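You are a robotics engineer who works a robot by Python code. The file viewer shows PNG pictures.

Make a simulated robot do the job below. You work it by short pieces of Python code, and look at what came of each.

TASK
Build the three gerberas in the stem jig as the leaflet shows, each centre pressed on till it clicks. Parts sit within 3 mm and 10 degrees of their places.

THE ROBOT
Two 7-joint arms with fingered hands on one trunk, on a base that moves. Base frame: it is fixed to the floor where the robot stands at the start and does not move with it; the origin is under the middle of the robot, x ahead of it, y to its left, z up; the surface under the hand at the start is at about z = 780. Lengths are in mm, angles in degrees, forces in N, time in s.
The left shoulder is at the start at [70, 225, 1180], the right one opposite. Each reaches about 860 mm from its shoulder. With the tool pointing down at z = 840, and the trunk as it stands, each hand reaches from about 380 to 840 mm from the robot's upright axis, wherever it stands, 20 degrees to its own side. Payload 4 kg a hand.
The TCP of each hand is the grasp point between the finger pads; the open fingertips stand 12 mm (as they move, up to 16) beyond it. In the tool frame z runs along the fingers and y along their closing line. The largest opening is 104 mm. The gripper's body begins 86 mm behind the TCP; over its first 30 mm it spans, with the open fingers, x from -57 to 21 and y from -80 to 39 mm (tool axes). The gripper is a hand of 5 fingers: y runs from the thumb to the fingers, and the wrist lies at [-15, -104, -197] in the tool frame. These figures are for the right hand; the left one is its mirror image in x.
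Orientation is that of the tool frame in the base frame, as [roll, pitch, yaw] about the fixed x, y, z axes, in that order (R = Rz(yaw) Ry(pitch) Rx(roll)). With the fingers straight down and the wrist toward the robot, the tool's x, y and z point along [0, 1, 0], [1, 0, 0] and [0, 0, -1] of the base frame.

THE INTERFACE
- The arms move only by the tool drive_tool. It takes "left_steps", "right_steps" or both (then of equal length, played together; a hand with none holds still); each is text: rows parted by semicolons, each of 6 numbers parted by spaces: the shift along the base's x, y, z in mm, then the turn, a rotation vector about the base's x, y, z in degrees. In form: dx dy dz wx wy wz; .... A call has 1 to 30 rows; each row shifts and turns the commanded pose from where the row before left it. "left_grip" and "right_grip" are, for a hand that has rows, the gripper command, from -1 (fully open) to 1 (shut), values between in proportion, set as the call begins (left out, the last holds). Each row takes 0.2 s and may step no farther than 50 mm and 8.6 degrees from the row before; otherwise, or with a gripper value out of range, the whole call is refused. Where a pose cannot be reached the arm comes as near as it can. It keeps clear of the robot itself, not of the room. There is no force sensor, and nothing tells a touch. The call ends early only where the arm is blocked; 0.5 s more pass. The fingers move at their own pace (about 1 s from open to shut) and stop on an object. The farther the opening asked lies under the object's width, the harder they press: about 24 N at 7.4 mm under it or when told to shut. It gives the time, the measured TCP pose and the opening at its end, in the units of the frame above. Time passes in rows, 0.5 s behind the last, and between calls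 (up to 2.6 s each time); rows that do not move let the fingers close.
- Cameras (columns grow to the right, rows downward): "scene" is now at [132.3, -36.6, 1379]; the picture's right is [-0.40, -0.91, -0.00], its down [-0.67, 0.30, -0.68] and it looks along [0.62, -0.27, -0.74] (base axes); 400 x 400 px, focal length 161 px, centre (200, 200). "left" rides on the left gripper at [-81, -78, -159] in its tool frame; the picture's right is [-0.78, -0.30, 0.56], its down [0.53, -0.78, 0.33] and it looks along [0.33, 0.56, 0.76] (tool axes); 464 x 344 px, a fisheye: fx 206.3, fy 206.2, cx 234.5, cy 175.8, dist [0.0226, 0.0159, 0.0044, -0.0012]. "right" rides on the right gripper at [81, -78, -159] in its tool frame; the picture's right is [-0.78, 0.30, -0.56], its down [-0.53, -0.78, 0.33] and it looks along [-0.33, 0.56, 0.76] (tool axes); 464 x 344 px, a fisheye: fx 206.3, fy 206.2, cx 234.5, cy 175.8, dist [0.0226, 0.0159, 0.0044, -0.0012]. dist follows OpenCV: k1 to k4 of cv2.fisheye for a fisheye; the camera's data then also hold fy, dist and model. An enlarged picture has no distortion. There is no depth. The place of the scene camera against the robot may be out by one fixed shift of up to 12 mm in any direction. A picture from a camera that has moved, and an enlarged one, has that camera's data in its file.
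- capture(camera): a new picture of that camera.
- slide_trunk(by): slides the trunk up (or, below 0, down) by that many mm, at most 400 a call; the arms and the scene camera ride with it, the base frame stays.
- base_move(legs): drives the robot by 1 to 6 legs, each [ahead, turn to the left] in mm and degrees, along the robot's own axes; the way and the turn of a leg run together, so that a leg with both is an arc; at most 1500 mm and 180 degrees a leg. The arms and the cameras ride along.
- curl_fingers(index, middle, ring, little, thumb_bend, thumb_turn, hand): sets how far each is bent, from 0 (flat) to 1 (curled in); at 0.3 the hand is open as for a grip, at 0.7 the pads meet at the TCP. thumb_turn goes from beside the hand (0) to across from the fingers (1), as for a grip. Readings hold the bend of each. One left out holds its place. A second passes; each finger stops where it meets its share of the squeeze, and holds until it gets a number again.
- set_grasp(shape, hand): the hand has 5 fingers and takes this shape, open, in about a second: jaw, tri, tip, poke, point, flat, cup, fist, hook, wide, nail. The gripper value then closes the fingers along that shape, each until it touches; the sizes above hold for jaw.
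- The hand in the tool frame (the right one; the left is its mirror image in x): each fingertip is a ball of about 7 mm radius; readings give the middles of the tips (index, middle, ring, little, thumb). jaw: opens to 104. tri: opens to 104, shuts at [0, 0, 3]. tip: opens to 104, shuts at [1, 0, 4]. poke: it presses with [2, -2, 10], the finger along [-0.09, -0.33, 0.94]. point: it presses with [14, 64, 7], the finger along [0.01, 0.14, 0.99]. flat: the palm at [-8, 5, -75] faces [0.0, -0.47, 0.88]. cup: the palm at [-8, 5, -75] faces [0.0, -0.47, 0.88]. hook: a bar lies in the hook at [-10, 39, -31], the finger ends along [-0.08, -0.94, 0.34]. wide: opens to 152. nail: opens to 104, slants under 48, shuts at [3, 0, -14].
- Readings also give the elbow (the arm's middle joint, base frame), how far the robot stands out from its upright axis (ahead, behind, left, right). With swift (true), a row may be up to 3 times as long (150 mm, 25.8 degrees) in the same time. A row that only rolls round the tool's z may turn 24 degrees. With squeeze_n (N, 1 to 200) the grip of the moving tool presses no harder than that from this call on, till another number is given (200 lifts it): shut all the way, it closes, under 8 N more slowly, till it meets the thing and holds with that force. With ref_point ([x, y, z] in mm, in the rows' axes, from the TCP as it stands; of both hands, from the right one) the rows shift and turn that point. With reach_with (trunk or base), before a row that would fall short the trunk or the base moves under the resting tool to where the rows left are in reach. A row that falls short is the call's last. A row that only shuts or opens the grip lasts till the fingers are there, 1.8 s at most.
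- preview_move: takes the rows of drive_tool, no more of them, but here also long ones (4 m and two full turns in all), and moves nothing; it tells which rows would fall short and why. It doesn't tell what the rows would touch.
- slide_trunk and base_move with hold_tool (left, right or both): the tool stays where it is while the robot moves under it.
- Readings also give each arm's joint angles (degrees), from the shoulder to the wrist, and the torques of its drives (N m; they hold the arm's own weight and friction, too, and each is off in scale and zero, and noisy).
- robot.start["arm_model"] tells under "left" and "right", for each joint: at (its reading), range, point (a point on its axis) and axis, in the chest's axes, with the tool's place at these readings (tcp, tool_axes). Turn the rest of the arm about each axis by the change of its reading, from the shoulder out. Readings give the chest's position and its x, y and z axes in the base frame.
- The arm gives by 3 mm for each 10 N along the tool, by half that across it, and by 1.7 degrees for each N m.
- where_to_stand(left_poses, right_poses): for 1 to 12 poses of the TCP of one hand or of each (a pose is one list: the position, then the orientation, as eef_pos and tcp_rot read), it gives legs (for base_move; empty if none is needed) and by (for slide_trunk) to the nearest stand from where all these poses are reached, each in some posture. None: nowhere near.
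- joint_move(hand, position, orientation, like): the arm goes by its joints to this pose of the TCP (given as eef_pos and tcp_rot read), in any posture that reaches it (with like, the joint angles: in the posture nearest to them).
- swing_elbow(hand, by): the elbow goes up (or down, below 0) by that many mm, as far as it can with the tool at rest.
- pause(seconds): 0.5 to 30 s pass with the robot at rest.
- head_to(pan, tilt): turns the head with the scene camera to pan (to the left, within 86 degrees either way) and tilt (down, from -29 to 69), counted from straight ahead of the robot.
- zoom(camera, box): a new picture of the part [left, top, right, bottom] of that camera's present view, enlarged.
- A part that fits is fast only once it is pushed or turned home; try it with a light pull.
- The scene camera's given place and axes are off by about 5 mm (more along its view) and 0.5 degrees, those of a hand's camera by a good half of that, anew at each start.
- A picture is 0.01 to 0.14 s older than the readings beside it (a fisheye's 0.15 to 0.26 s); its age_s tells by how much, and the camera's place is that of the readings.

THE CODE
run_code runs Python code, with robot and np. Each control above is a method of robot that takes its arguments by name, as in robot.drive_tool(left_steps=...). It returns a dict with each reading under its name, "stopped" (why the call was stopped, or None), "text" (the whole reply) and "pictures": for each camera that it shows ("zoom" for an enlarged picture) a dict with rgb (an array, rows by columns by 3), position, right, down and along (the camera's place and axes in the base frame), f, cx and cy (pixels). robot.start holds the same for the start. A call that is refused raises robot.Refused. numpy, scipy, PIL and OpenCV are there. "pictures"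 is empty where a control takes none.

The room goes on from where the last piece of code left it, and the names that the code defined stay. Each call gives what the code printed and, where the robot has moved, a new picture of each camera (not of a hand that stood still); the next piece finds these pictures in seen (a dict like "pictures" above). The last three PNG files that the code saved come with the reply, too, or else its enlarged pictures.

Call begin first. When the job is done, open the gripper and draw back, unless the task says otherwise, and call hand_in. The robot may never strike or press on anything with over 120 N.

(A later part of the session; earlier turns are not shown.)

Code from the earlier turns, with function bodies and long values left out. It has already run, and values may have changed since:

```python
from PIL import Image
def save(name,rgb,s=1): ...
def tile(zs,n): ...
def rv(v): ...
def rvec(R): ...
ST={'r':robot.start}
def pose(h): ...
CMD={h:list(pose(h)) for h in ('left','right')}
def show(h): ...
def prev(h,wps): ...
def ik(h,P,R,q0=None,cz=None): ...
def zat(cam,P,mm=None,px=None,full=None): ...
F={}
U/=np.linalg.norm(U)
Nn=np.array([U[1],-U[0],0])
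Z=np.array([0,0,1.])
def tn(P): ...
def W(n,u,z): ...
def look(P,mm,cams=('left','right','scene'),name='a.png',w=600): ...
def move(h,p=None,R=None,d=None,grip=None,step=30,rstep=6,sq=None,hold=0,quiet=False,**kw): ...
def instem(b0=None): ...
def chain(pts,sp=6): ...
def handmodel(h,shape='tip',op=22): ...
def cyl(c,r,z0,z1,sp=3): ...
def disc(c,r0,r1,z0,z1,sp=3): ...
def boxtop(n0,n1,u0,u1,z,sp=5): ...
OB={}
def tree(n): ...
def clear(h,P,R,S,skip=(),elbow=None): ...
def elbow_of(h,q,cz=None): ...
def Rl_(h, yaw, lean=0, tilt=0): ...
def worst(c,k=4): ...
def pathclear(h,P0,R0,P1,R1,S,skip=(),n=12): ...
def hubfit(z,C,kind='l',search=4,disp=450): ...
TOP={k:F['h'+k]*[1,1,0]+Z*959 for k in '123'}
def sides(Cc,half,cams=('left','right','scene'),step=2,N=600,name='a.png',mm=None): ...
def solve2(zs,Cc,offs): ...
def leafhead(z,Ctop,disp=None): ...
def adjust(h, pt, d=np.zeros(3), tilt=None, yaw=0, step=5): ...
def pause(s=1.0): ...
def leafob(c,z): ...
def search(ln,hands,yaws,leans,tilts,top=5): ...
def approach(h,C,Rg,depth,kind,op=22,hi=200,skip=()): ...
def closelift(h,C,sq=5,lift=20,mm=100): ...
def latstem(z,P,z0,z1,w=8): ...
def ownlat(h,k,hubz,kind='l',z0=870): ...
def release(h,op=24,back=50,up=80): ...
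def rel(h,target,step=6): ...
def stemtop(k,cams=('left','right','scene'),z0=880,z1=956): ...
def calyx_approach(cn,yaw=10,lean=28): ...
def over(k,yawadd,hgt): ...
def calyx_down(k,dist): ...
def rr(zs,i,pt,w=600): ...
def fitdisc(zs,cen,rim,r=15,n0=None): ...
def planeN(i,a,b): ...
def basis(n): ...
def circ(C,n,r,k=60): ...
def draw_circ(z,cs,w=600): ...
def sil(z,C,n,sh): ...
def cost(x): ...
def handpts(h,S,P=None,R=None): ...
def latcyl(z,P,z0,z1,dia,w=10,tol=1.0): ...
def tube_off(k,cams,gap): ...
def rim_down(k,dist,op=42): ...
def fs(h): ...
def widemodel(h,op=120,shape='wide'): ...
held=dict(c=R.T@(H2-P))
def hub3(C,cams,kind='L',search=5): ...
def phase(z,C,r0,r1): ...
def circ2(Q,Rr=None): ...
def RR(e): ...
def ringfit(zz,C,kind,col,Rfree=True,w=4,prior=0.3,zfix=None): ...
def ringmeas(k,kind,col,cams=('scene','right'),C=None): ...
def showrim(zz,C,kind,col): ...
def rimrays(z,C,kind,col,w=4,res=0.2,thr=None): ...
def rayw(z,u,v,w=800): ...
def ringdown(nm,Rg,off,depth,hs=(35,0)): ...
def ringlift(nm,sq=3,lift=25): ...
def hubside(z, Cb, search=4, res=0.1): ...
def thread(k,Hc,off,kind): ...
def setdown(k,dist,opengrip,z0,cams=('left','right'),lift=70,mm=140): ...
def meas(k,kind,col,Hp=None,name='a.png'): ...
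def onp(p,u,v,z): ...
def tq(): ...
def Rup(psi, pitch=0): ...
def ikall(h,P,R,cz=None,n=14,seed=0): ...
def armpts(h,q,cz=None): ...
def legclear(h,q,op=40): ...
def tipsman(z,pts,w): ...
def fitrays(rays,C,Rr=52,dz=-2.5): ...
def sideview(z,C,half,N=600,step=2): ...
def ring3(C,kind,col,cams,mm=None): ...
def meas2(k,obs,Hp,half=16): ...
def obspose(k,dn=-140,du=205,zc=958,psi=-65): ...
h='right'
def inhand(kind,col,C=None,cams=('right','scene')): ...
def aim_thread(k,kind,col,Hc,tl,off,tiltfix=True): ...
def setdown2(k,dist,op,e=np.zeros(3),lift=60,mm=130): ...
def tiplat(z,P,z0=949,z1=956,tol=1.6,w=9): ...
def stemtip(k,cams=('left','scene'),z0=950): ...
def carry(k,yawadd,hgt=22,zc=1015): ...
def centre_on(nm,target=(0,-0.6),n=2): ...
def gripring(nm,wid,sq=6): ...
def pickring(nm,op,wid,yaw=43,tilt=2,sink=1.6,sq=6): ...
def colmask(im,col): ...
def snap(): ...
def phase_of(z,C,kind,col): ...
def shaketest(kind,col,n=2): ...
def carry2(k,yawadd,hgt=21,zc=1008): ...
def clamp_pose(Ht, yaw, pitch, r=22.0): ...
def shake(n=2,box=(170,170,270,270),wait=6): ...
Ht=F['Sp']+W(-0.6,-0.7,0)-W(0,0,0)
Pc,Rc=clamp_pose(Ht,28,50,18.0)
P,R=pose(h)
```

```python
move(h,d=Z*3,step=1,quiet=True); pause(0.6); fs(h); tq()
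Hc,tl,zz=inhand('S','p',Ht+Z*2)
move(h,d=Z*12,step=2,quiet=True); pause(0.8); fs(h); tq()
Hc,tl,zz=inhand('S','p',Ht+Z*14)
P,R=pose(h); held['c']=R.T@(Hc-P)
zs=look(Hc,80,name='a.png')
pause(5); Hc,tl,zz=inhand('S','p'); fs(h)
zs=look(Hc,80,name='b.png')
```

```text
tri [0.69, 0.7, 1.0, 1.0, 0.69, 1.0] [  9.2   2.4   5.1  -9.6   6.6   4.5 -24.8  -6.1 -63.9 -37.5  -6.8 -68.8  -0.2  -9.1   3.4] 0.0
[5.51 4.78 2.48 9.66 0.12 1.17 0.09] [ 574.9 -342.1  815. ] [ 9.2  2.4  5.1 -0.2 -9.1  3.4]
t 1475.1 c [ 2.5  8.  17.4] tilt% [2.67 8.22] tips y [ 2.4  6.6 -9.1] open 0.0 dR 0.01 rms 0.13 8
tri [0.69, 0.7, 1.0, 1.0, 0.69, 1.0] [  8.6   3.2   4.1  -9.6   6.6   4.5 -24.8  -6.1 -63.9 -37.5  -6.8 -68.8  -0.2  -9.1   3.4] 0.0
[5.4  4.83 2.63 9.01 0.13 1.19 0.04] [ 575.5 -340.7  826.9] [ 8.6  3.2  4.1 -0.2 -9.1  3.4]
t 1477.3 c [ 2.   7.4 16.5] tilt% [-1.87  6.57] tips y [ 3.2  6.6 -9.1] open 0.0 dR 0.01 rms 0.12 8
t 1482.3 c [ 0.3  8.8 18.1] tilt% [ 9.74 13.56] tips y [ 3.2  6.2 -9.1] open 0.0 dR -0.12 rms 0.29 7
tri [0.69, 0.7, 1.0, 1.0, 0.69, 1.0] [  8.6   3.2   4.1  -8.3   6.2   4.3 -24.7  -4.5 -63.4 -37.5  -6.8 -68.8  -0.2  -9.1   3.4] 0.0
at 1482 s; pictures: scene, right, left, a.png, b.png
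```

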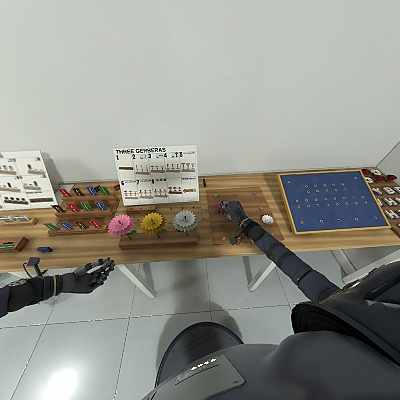

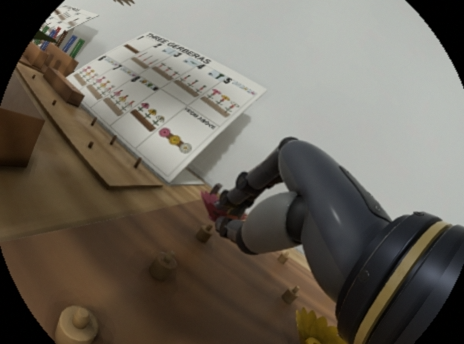

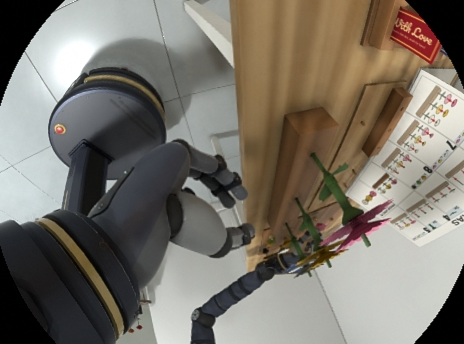

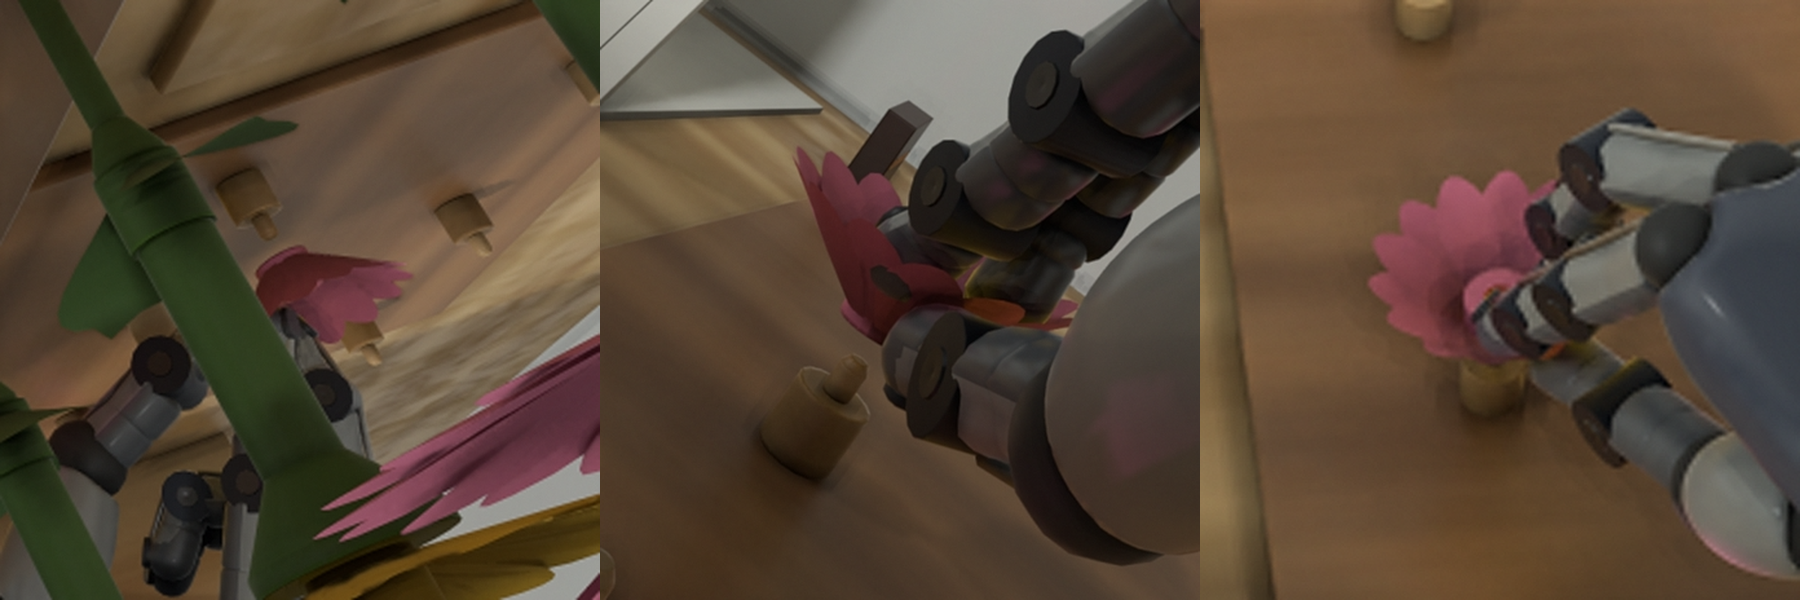

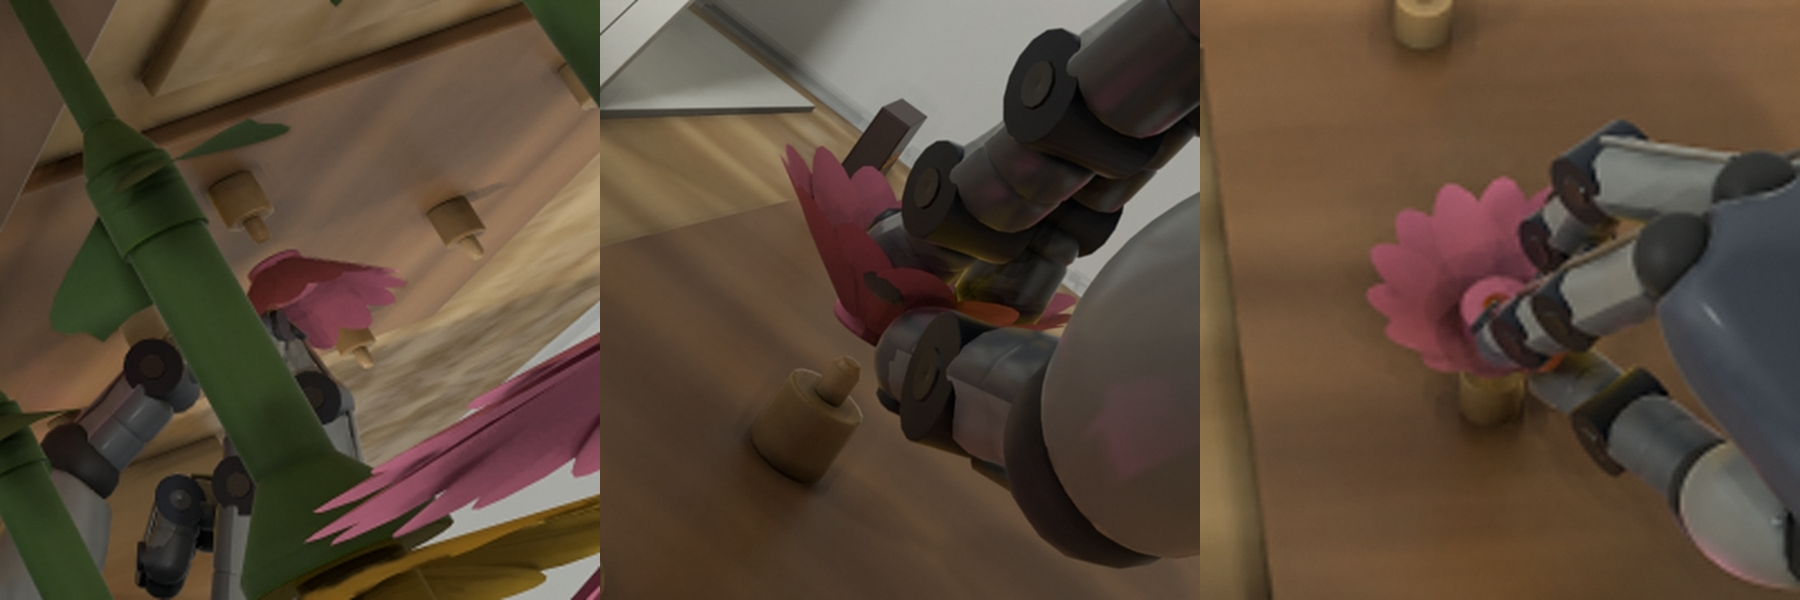

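```python
ims=[]
for i in range(4):
    pause(4); Hc,tl,zz=inhand('S','p'); fs(h); ims.append(np.array(Image.fromarray(zz['right']['rgb']).resize((450,450))))
for i in range(2):
    for d in (Z,U,Nn): move(h,d=d*25,step=25,quiet=True); move(h,d=-d*25,step=25,quiet=True)
    pause(0.6); Hc,tl,zz=inhand('S','p'); fs(h); ims.append(np.array(Image.fromarray(zz['right']['rgb']).resize((450,450))))
save('a.png',tile(ims,3))
```

```text
t 1486.3 c [ 1.8  7.7 16.8] tilt% [-3.57  7.53] tips y [ 3.2  6.2 -9.1] open 0.0 dR 0.03 rms 0.08 6
tri [0.69, 0.7, 1.0, 1.0, 0.69, 1.0] [  8.6   3.2   4.1  -8.3   6.2   4.3 -24.7  -4.5 -63.4 -37.5  -6.8 -68.8  -0.2  -9.1   3.4] 0.0
t 1490.3 c [ 1.8  7.8 17. ] tilt% [-0.94  6.16] tips y [ 3.9  7.4 -9.1] open 0.0 dR 0.02 rms 0.09 6
tri [0.7, 0.7, 1.0, 1.0, 0.69, 1.0] [  9.4   3.9   4.3  -8.3   7.4   4.1 -24.7  -4.5 -63.4 -37.5  -6.8 -68.8   1.4  -9.1   3.5] 0.0
t 1494.3 c [ 1.2  8.  17.2] tilt% [0.5 6.2] tips y [ 3.8  6.7 -9.1] open 0.0 dR 0.02 rms 0.08 6
tri [0.68, 0.7, 1.0, 1.0, 0.69, 1.0] [ 10.    3.8   5.3  -8.2   6.7   3.9 -24.7  -4.5 -63.4 -37.5  -6.8 -68.8   1.4  -9.1   3.5] 0.0
t 1498.3 c [ 1.5  7.3 16.4] tilt% [-3.27  8.63] tips y [ 4.   6.  -9.1] open 0.0 dR 0.03 rms 0.10 6
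tri [0.69, 0.7, 1.0, 1.0, 0.69, 1.0] [  9.    4.    4.3  -9.4   6.    3.9 -24.7  -4.5 -63.4 -37.5  -6.8 -68.8  -0.1  -9.1   3.4] 0.0
t 1503.3 c [ 1.3  7.9 17.1] tilt% [ 2.32 11.73] tips y [ 2.6  7.6 -9.1] open 0.0 dR -0.00 rms 0.12 6
tri [0.69, 0.7, 1.0, 1.0, 0.69, 1.0] [  7.6   2.6   4.4  -9.4   7.6   4.1 -24.7  -4.5 -63.4 -37.5  -6.8 -68.8  -0.1  -9.1   3.4] 0.0
t 1508.7 c [ 4.1  6.8 15.9] tilt% [-3.32 10.55] tips y [ 1.2  7.6 -9.6] open 0.0 dR -0.77 rms 0.52 9
tri [0.7, 0.7, 1.0, 1.0, 0.69, 1.0] [  8.2   1.2   3.8  -9.4   7.6   4.1 -24.7  -4.5 -63.4 -37.5  -6.8 -68.8   0.3  -9.6   2.9] 0.0
at 1509 s; pictures: scene, left, a.png
```

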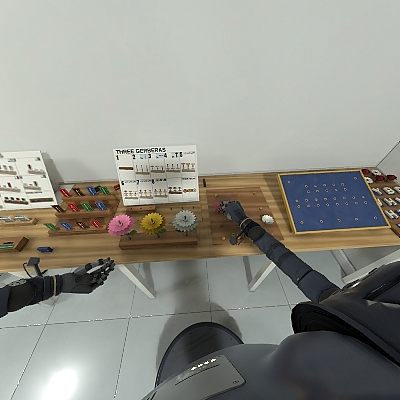

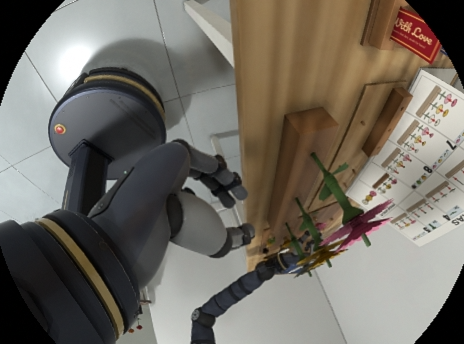

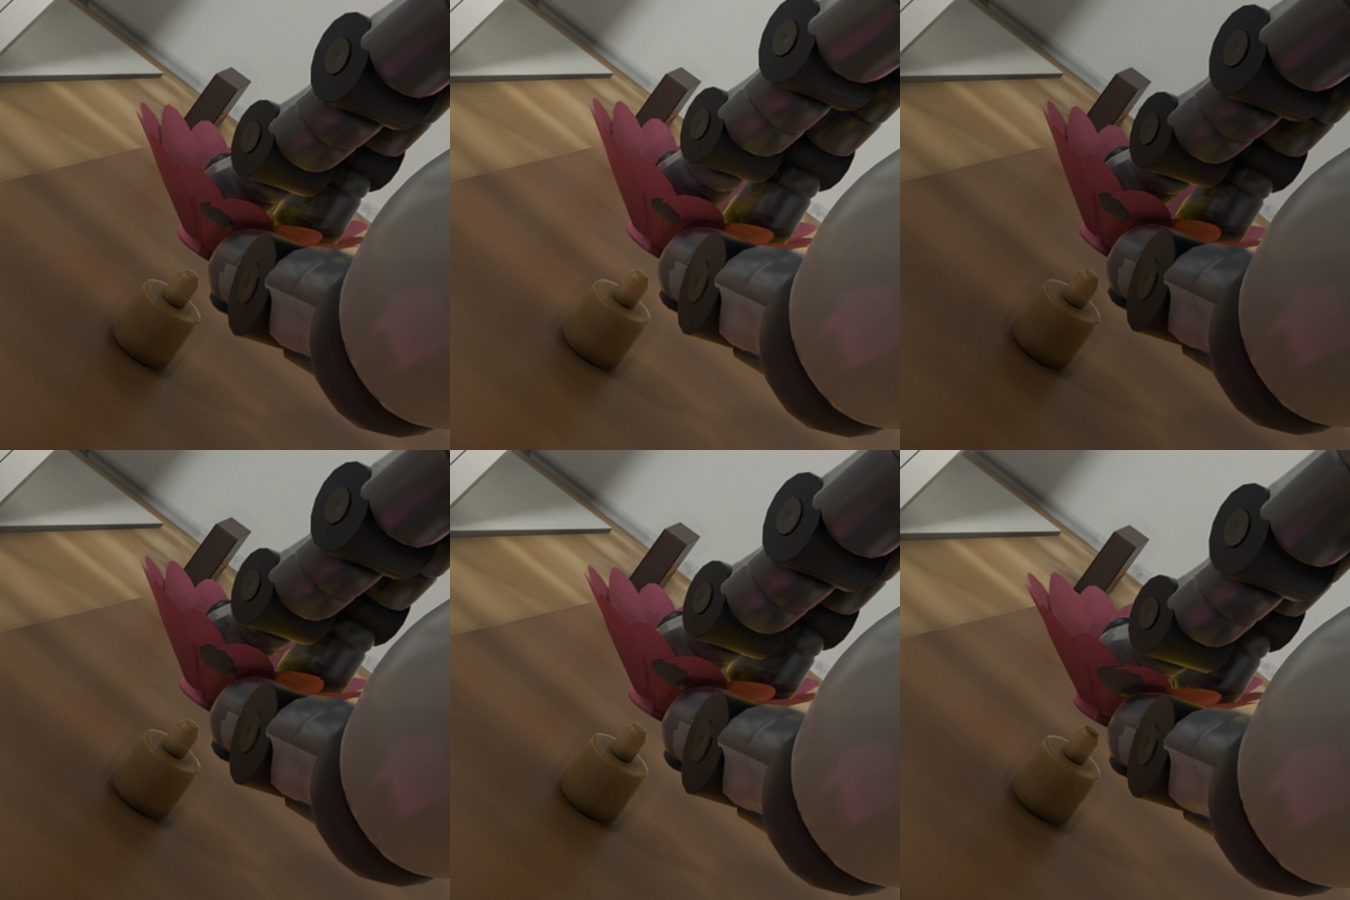

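```python
ims=[]
move(h,grip=1,sq=2.5,hold=3,quiet=True)
for i in range(6):
    pause(1.5); Hc,tl,zz=inhand('S','p'); fs(h); ims.append(np.array(Image.fromarray(zz['right']['rgb']).resize((450,450))))
save('a.png',tile(ims,3))
```

```text
t 1511.1 c [ 3.7  6.7 15.7] tilt% [-1.6   7.23] tips y [ 2.9  5.3 -9.6] open 0.0 dR 0.02 rms 0.07 6
tri [0.69, 0.7, 0.98, 0.99, 0.69, 1.0] [  9.1   2.9   4.3  -8.1   5.3   4.2 -25.3  -6.4 -60.2 -35.6  -7.5 -65.9   0.3  -9.6   2.9] 0.0
t 1512.6 c [ 3.9  6.7 15.7] tilt% [-2.34  8.52] tips y [ 2.9  5.3 -9.6] open 0.0 dR 0.02 rms 0.08 7
tri [0.69, 0.7, 0.98, 0.99, 0.69, 1.0] [  9.1   2.9   4.3  -8.1   5.3   4.2 -25.3  -6.4 -60.2 -35.6  -7.5 -65.9   0.3  -9.6   2.9] 0.0
t 1514.1 c [ 2.5  7.5 16.6] tilt% [ 8.75 11.6 ] tips y [ 2.9  5.3 -9.6] open 0.0 dR -0.08 rms 0.27 7
tri [0.69, 0.7, 0.98, 0.99, 0.69, 1.0] [  9.1   2.9   4.3  -8.1   5.3   4.2 -25.3  -6.4 -60.2 -35.6  -7.5 -65.9   0.3  -9.6   2.9] 0.0
t 1515.6 c [ 3.7  6.8 15.8] tilt% [-0.37  8.54] tips y [ 2.9  5.3 -9.6] open 0.0 dR 0.03 rms 0.12 5
tri [0.69, 0.7, 0.98, 0.99, 0.69, 1.0] [  9.1   2.9   4.3  -8.1   5.3   4.2 -25.3  -6.4 -60.2 -35.6  -7.5 -65.9   0.3  -9.6   2.9] 0.0
t 1517.1 c [ 3.9  6.6 15.5] tilt% [-3.66  8.38] tips y [ 2.9  5.3 -9.6] open 0.0 dR 0.03 rms 0.13 5
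tri [0.69, 0.7, 0.98, 0.99, 0.69, 1.0] [  9.1   2.9   4.3  -8.1   5.3   4.2 -25.3  -6.4 -60.2 -35.6  -7.5 -65.9   0.3  -9.6   2.9] 0.0
t 1518.6 c [ 3.   7.2 16.3] tilt% [4.88 9.84] tips y [ 2.9  5.3 -9.6] open 0.0 dR -0.05 rms 0.12 8
tri [0.69, 0.7, 0.98, 0.99, 0.69, 1.0] [  9.1   2.9   4.3  -8.1   5.3   4.2 -25.3  -6.4 -60.2 -35.6  -7.5 -65.9   0.3  -9.6   2.9] 0.0
at 1519 s; pictures: scene, left, a.png
```

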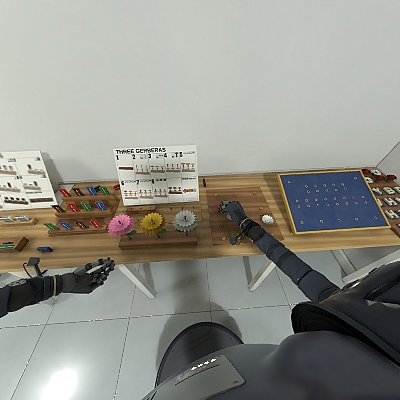

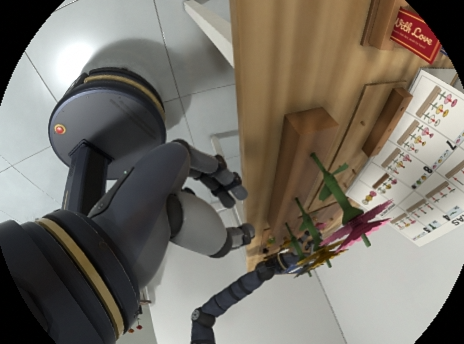

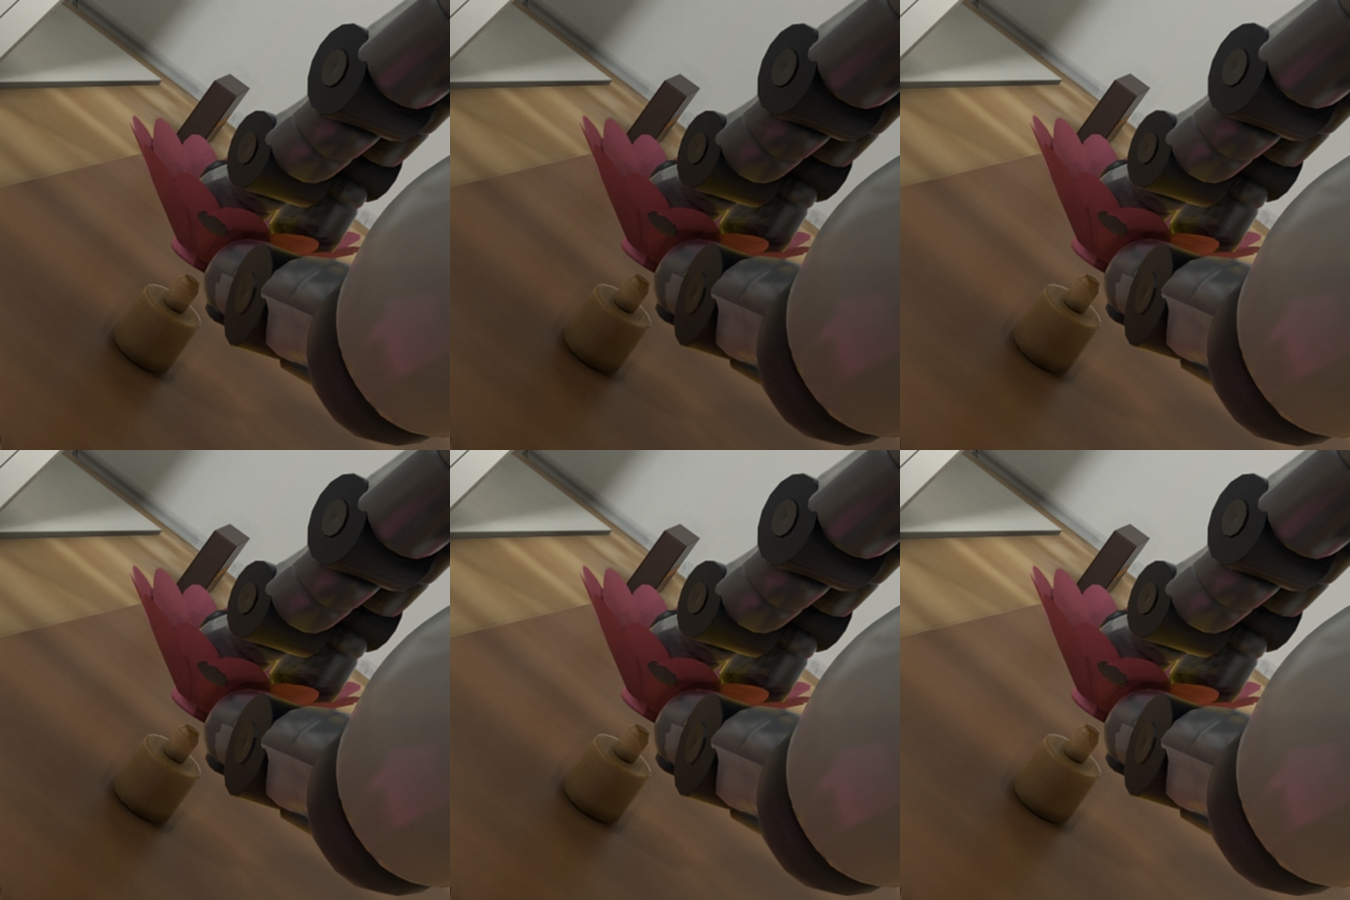

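```python
held['c']=np.array([3.8,6.7,15.7])
ims=[]
for i in range(3):
    for d in (Z,U,Nn): move(h,d=d*25,step=25,quiet=True); move(h,d=-d*25,step=25,quiet=True)
    pause(0.6); Hc,tl,zz=inhand('S','p'); fs(h); ims.append(np.array(Image.fromarray(zz['right']['rgb']).resize((450,450))))
save('a.png',tile(ims,3))
zs=look(Hc,80,name='b.png')
print(list(OB.keys()) if isinstance(OB,dict) else len(OB))
```

```text
t 1524.4 c [ 7.5  5.4 14.2] tilt% [-20.87  -8.71] tips y [ 2.9  5.3 -9.6] open 0.0 dR -0.14 rms 0.42 8
tri [0.69, 0.7, 0.98, 0.99, 0.69, 1.0] [  9.1   2.9   4.3  -8.1   5.3   4.2 -25.3  -6.4 -60.2 -35.6  -7.5 -65.9   0.3  -9.6   2.9] 0.0
t 1529.9 c [ 3.3  6.9 15.9] tilt% [-0.55  9.44] tips y [ 2.9  5.3 -9.6] open 0.0 dR 0.03 rms 0.13 5
tri [0.69, 0.7, 0.98, 0.99, 0.69, 1.0] [  9.1   2.9   4.3  -8.1   5.3   4.2 -25.3  -6.4 -60.2 -35.6  -7.5 -65.9   0.3  -9.6   2.9] 0.0
t 1534.6 c [ 8.6  5.7 14.6] tilt% [-25.33 -14.09] tips y [ 2.9  5.3 -9.6] open 0.0 dR -0.16 rms 0.60 6
tri [0.69, 0.7, 0.98, 0.99, 0.69, 1.0] [  9.1   2.9   4.3  -8.1   5.3   4.2 -25.3  -6.4 -60.2 -35.6  -7.5 -65.9   0.3  -9.6   2.9] 0.0
['stem1', 'stem2', 'stem3', 'peg1', 'peg2', 'peg3', 'rack', 'jig', 'leaflet', 'cards', 'Sy', 'Sw', 'leaf1', 'leaf2', 'leaf3', 'cal1', 'cal2', 'cal3', 'L1', 'board', 'L2', 'legs', 'L3', 'pegs', 'centres', 'M1', 'M2', 'M3']
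at 1535 s; pictures: scene, left, a.png, b.png
```

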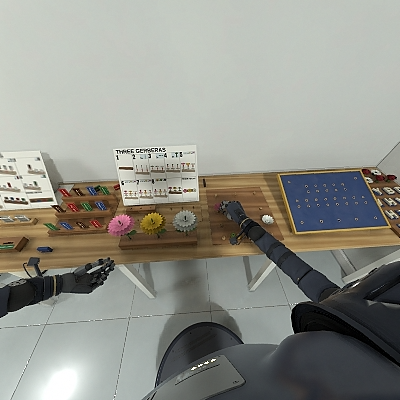

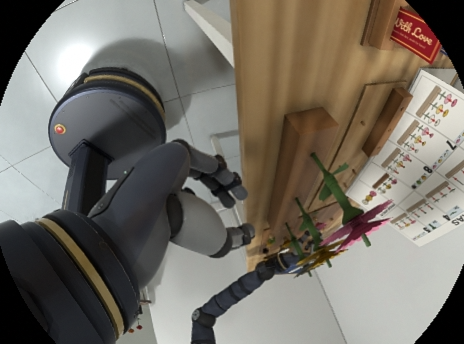

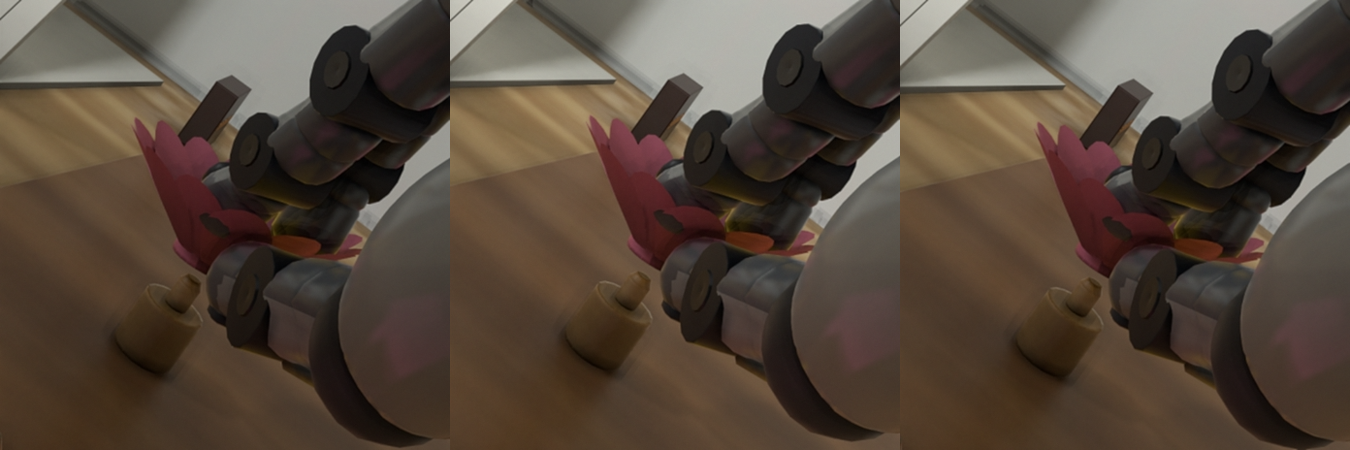

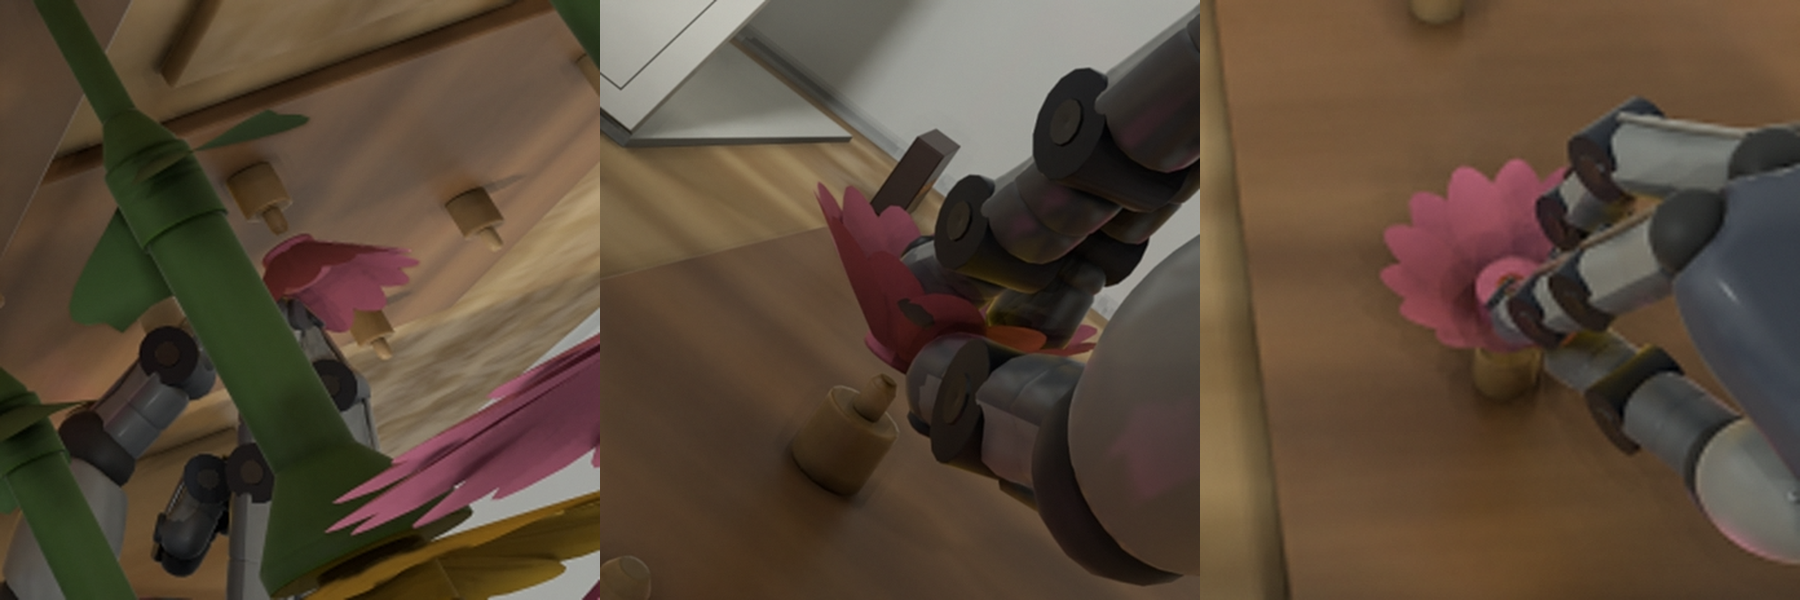

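```python
P,R=pose(h); Hc=P+R@held['c']
z=zat('scene',Hc,mm=76); print('pink',phase_of(z,Hc,'S','p'))
for nm,col in (('Sw','w'),('Sy','y')):
    z=zat('scene',F[nm],mm=76)
    try: print(nm,phase_of(z,F[nm],'S',col))
    except Exception as e: print(nm,e)
S=handmodel(h,'tri',1)
stemtip('1',z0=951)
for yaw in (40,50,60,70,80):
    Rn=rv([0,0,yaw-28])@CMD[h][1]
    Pn=TOP['1']*[1,1,0]+Z*956-Rn@held['c']
    q=ik(h,Pn,Rn,q0=ST['r'][h+'_joint angles'])
    print(yaw,np.round(q[0]),q[1:],worst(clear(h,Pn,Rn,S,skip=(),elbow=elbow_of(h,q[0])),5))
print(tn(pose('left')[0]),tn(TOP['1']))
```

```text
pink (np.float64(7.6), np.float64(0.79), 6)
Sw (np.float64(-0.0), np.float64(0.99), 18)
Sy operands could not be broadcast together with shapes (0,) (3,) 
left -1.3875000000001716 10; scene 1.8375000000000563 10; top-hole [ 2.12 -0.67]
40 [ 33.  11. -67.  94. -46. -48.  79.] (0.0, 34) [('stem1', -0.5), ('M1', 1.9), ('L1', 18.7), ('cal1', 22.4), ('M2', 39.8)]
50 [ 32.  15. -63.  94. -40. -33.  75.] (0.0, 38) [('stem1', -0.3), ('M1', 2.0), ('L1', 18.7), ('cal1', 22.5), ('M2', 30.9)]
60 [ 32.  18. -59.  92. -28. -18.  65.] (0.0, 41) [('stem1', -0.1), ('M1', 2.0), ('L1', 18.6), ('M2', 20.9), ('cal1', 22.5)]
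70 [ 37.  21. -61.  88.   3.  -5.  39.] (0.0, 44) [('stem1', -0.1), ('M1', 2.0), ('M2', 14.2), ('L1', 18.6), ('M3', 21.4)]
80 [ 47.  24. -71.  81.  -8.   8.  60.] (0.0, 47) [('stem1', 0.1), ('M1', 2.2), ('stem3', 10.1), ('M2', 11.4), ('L1', 18.6)]
[400.8 335.8 878.3] [526.79 305.95 959.  ]
at 1535 s; pictures: 3804_zoom.png, 3806_zoom.png, 3808_zoom.png
```

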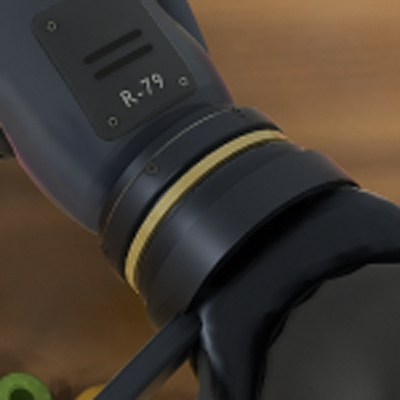

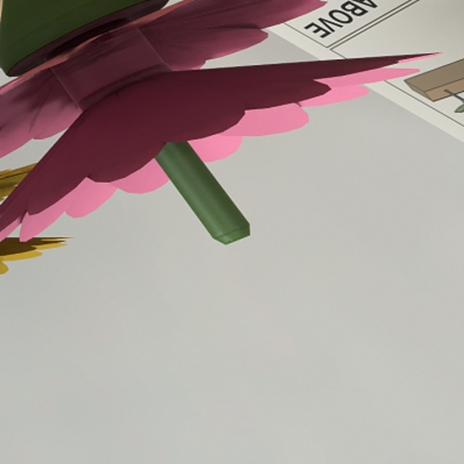

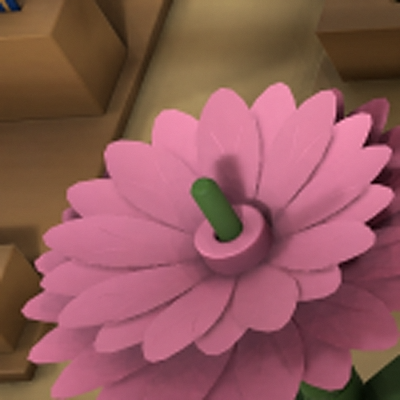

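```python
P,R=pose(h)
Rn=rv([0,0,18])@CMD[h][1]
wps=[(W(660,-110,900),CMD[h][1]),(W(630,-70,1010),CMD[h][1]),(TOP['1']*[1,1,0]+Z*1005-Rn@held['c'],Rn),(TOP['1']*[1,1,0]+Z*975-Rn@held['c'],Rn)]
prev(h,wps)
q=ST['r'][h+'_joint angles']; p0,R0=CMD[h]
for p1,R1 in wps:
    print(pathclear(h,p0,R0,p1,R1,S))
    for t in (.33,.66,1):
        q=ik(h,p0+(p1-p0)*t,rv(rvec(R1@R0.T)*t)@R0,q0=q)[0]; print(np.round(q))
    p0,R0=p1,R1
```

```text
every row is in reach
right fingertips at the last pose, as now bent (base frame): [[588.0, 103.0, 977.0], [597.0, 88.0, 980.0], [554.0, 48.0, 1012.0], [554.0, 36.0, 1015.0], [584.0, 91.0, 968.0]]
[('pegs', 17.4), ('Sy', 27.0), ('centres', 29.3), ('table', 29.6), ('Sw', 93.3)]
[ -3.  39. -17.  87.  55.  14. -16.]
[ -5.  36. -10.  92.  47.   7. -12.]
[-6. 34. -5. 96. 31.  1.  2.]
[('pegs', 79.4), ('Sy', 93.3), ('centres', 99.5), ('table', 100.1), ('L3', 114.8)]
[ -7.  35.  -5. 104. -11.  -6.  45.]
[ -6.  39.  -7. 111. -14. -14.  51.]
[ -4.  44. -10. 118. -14. -22.  55.]
[('stem2', 39.3), ('stem1', 39.3), ('stem3', 46.8), ('M2', 48.1), ('M1', 48.9)]
[  9.  37. -30. 119. -23. -32.  58.]
[ 22.  27. -48. 113. -29. -40.  61.]
[ 37.  15. -65. 100. -33. -45.  70.]
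[('stem1', 12.9), ('M1', 20.8), ('L1', 37.6), ('cal1', 41.3), ('M2', 46.8)]
[ 36.  15. -65.  99. -35. -43.  71.]
[ 35.  15. -65.  98. -37. -42.  72.]
[ 34.  14. -65.  97. -39. -41.  74.]
at 1535 s; pictures: scene
```

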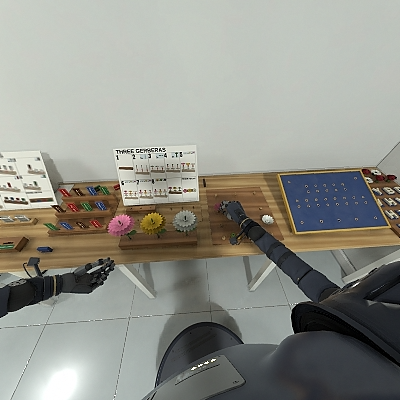

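```python
move(h,wps[0][0],step=8,quiet=True); pause(0.4); show(h)
move(h,wps[1][0],step=10,quiet=True); pause(0.7); show(h); fs(h)
P,R=pose(h); Hc=P+R@held['c']
zs=look(Hc,80,name='a.png')
```

```text
right t 1537.4 pos [ 582.9 -333.8  896.7] err [ 1.11 -3.32 -3.3 ] rerr [ 0.07  0.21 -0.26] open 0.0 q [-6. 33. -5. 95.  8.  1. 25.]
right t 1541.1 pos [ 568.5 -284.8 1008.3] err [ 1.1 -2.2 -1.7] rerr [ 0.07  0.21 -0.26] open 0.0 q [ -6.  35.  -3. 118.   5. -21.  29.]
tri [0.69, 0.7, 0.98, 0.99, 0.69, 1.0] [  9.1   2.9   4.3  -8.1   5.3   4.2 -25.3  -6.4 -60.2 -35.6  -7.5 -65.9   0.3  -9.6   2.9] 0.0
at 1541 s; pictures: scene, right, left, a.png
```

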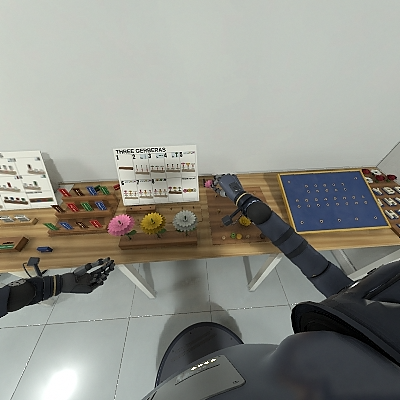

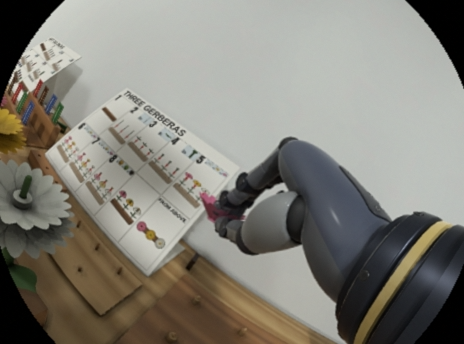

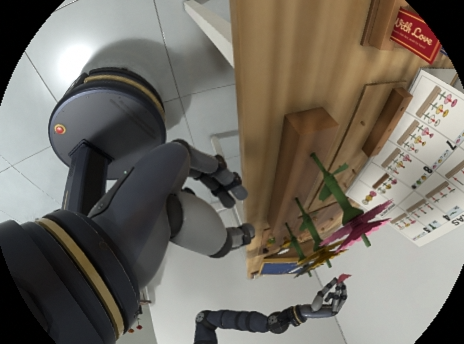

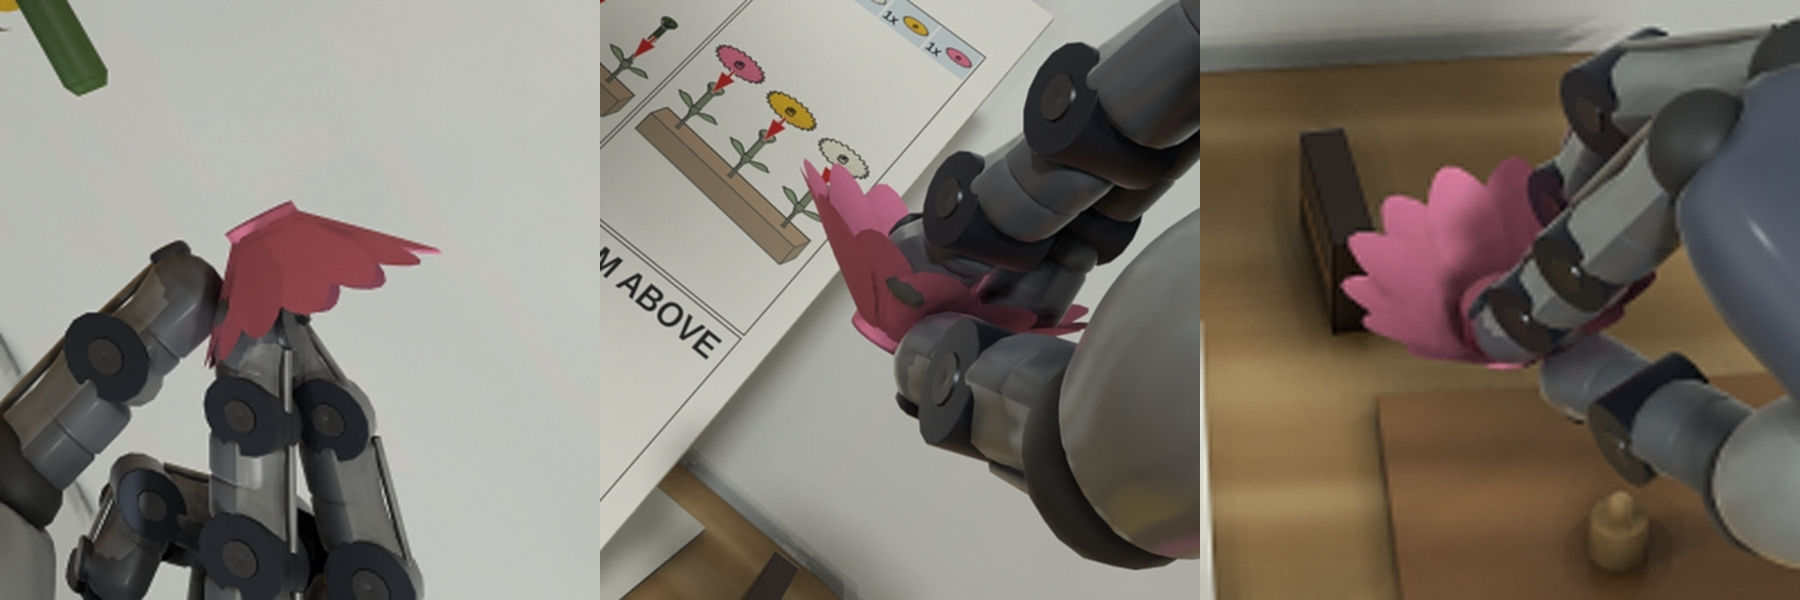

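```python
move(h,wps[2][0],wps[2][1],step=14,rstep=2,quiet=True); pause(0.6); show(h); fs(h)
rel(h,TOP['1']*[1,1,0]+Z*980-Rn@held['c']); show(h)
zs=sides(TOP['1']+Z*10,36,N=600,step=4)
```

```text
right t 1547.6 pos [ 587.7   92.7 1008.6] err [ 0.83 -2.66 -1.36] rerr [-0.22  0.23 -0.36] open 0.0 q [ 16.  -2. -38. 100. -22. -31.  29.]
tri [0.69, 0.7, 0.98, 0.99, 0.69, 1.0] [  9.1   2.9   4.3  -8.1   5.3   4.2 -25.3  -6.4 -60.2 -35.6  -7.5 -65.9   0.3  -9.6   2.9] 0.0
right miss [0.87 0.9  0.14]
right t 1549.4 pos [588.   95.9 985.1] err [ 1.96 -2.11 -1.22] rerr [-0.22  0.23 -0.36] open 0.0 q [ 15.  -1. -39.  97. -27. -28.  33.]
left ex [-0.83 -0.56] elev -2 dist 253
right ex [ 0.41 -0.91] elev 17 dist 208
scene ex [ 0.61 -0.79] elev 45 dist 686
at 1549 s; pictures: scene, right, left, a.png
```

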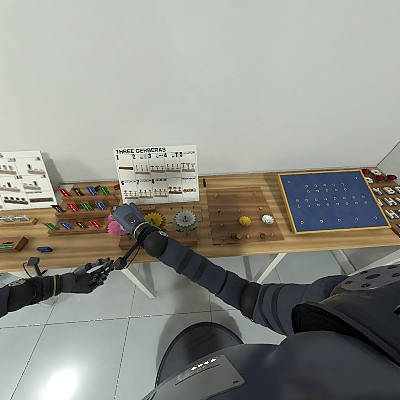

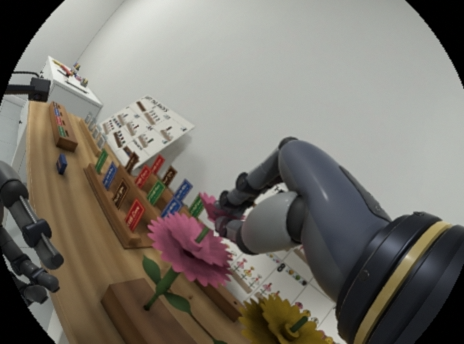

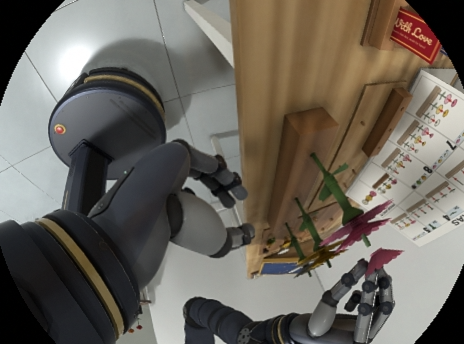

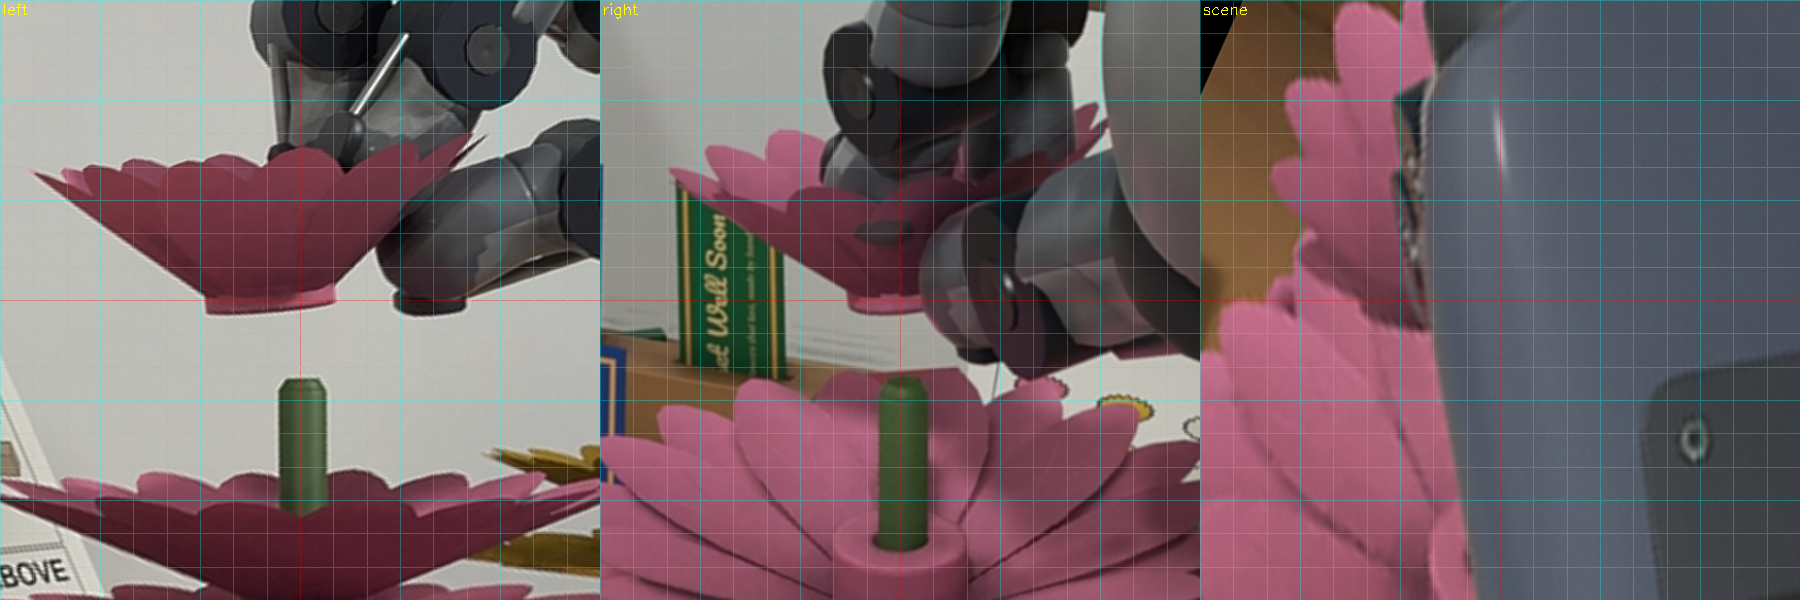

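```python
def exof(z,C):
    d=C-z['position']; d[2]=0; d/=np.linalg.norm(d); return np.array([d[1],-d[0],0])
def solve2(zs,C,a,b):
    return np.r_[np.linalg.solve(np.array([exof(zs[0],C)[:2],exof(zs[1],C)[:2]]),[a,b]),0]
off=solve2(zs,TOP['1'],-3.9,1.1); print(tn(off))
Hb=TOP['1']*[1,1,0]+off+Z*967.9
tl=0.013*Nn+0.124*U
adjust(h,Hb,d=-off-Z*2,tilt=tl*0.8,step=2); show(h); fs(h)
zs=sides(TOP['1']+Z*10,36,N=600,step=4,cams=('left','right'))
zs2=sides(TOP['1']+Z*3,15,N=600,step=1,cams=('left','right'),name='b.png')
```

```text
[4.25 0.68 0.  ]
right t 1551.3 pos [582.2  94.3 980.8] err [ 1.1  -3.07 -1.91] rerr [-0.09  0.17 -0.19] open 0.0 q [ 11.  -2. -37.  96. -35. -19.  42.]
tri [0.69, 0.7, 0.98, 0.99, 0.69, 1.0] [  9.1   2.9   4.3  -8.1   5.3   4.2 -25.3  -6.4 -60.2 -35.6  -7.5 -65.9   0.3  -9.6   2.9] 0.0
left ex [-0.83 -0.56] elev -2 dist 253
right ex [ 0.43 -0.9 ] elev 13 dist 211
left ex [-0.83 -0.56] elev -1 dist 253
right ex [ 0.43 -0.9 ] elev 15 dist 212
at 1551 s; pictures: scene, right, a.png, b.png
```

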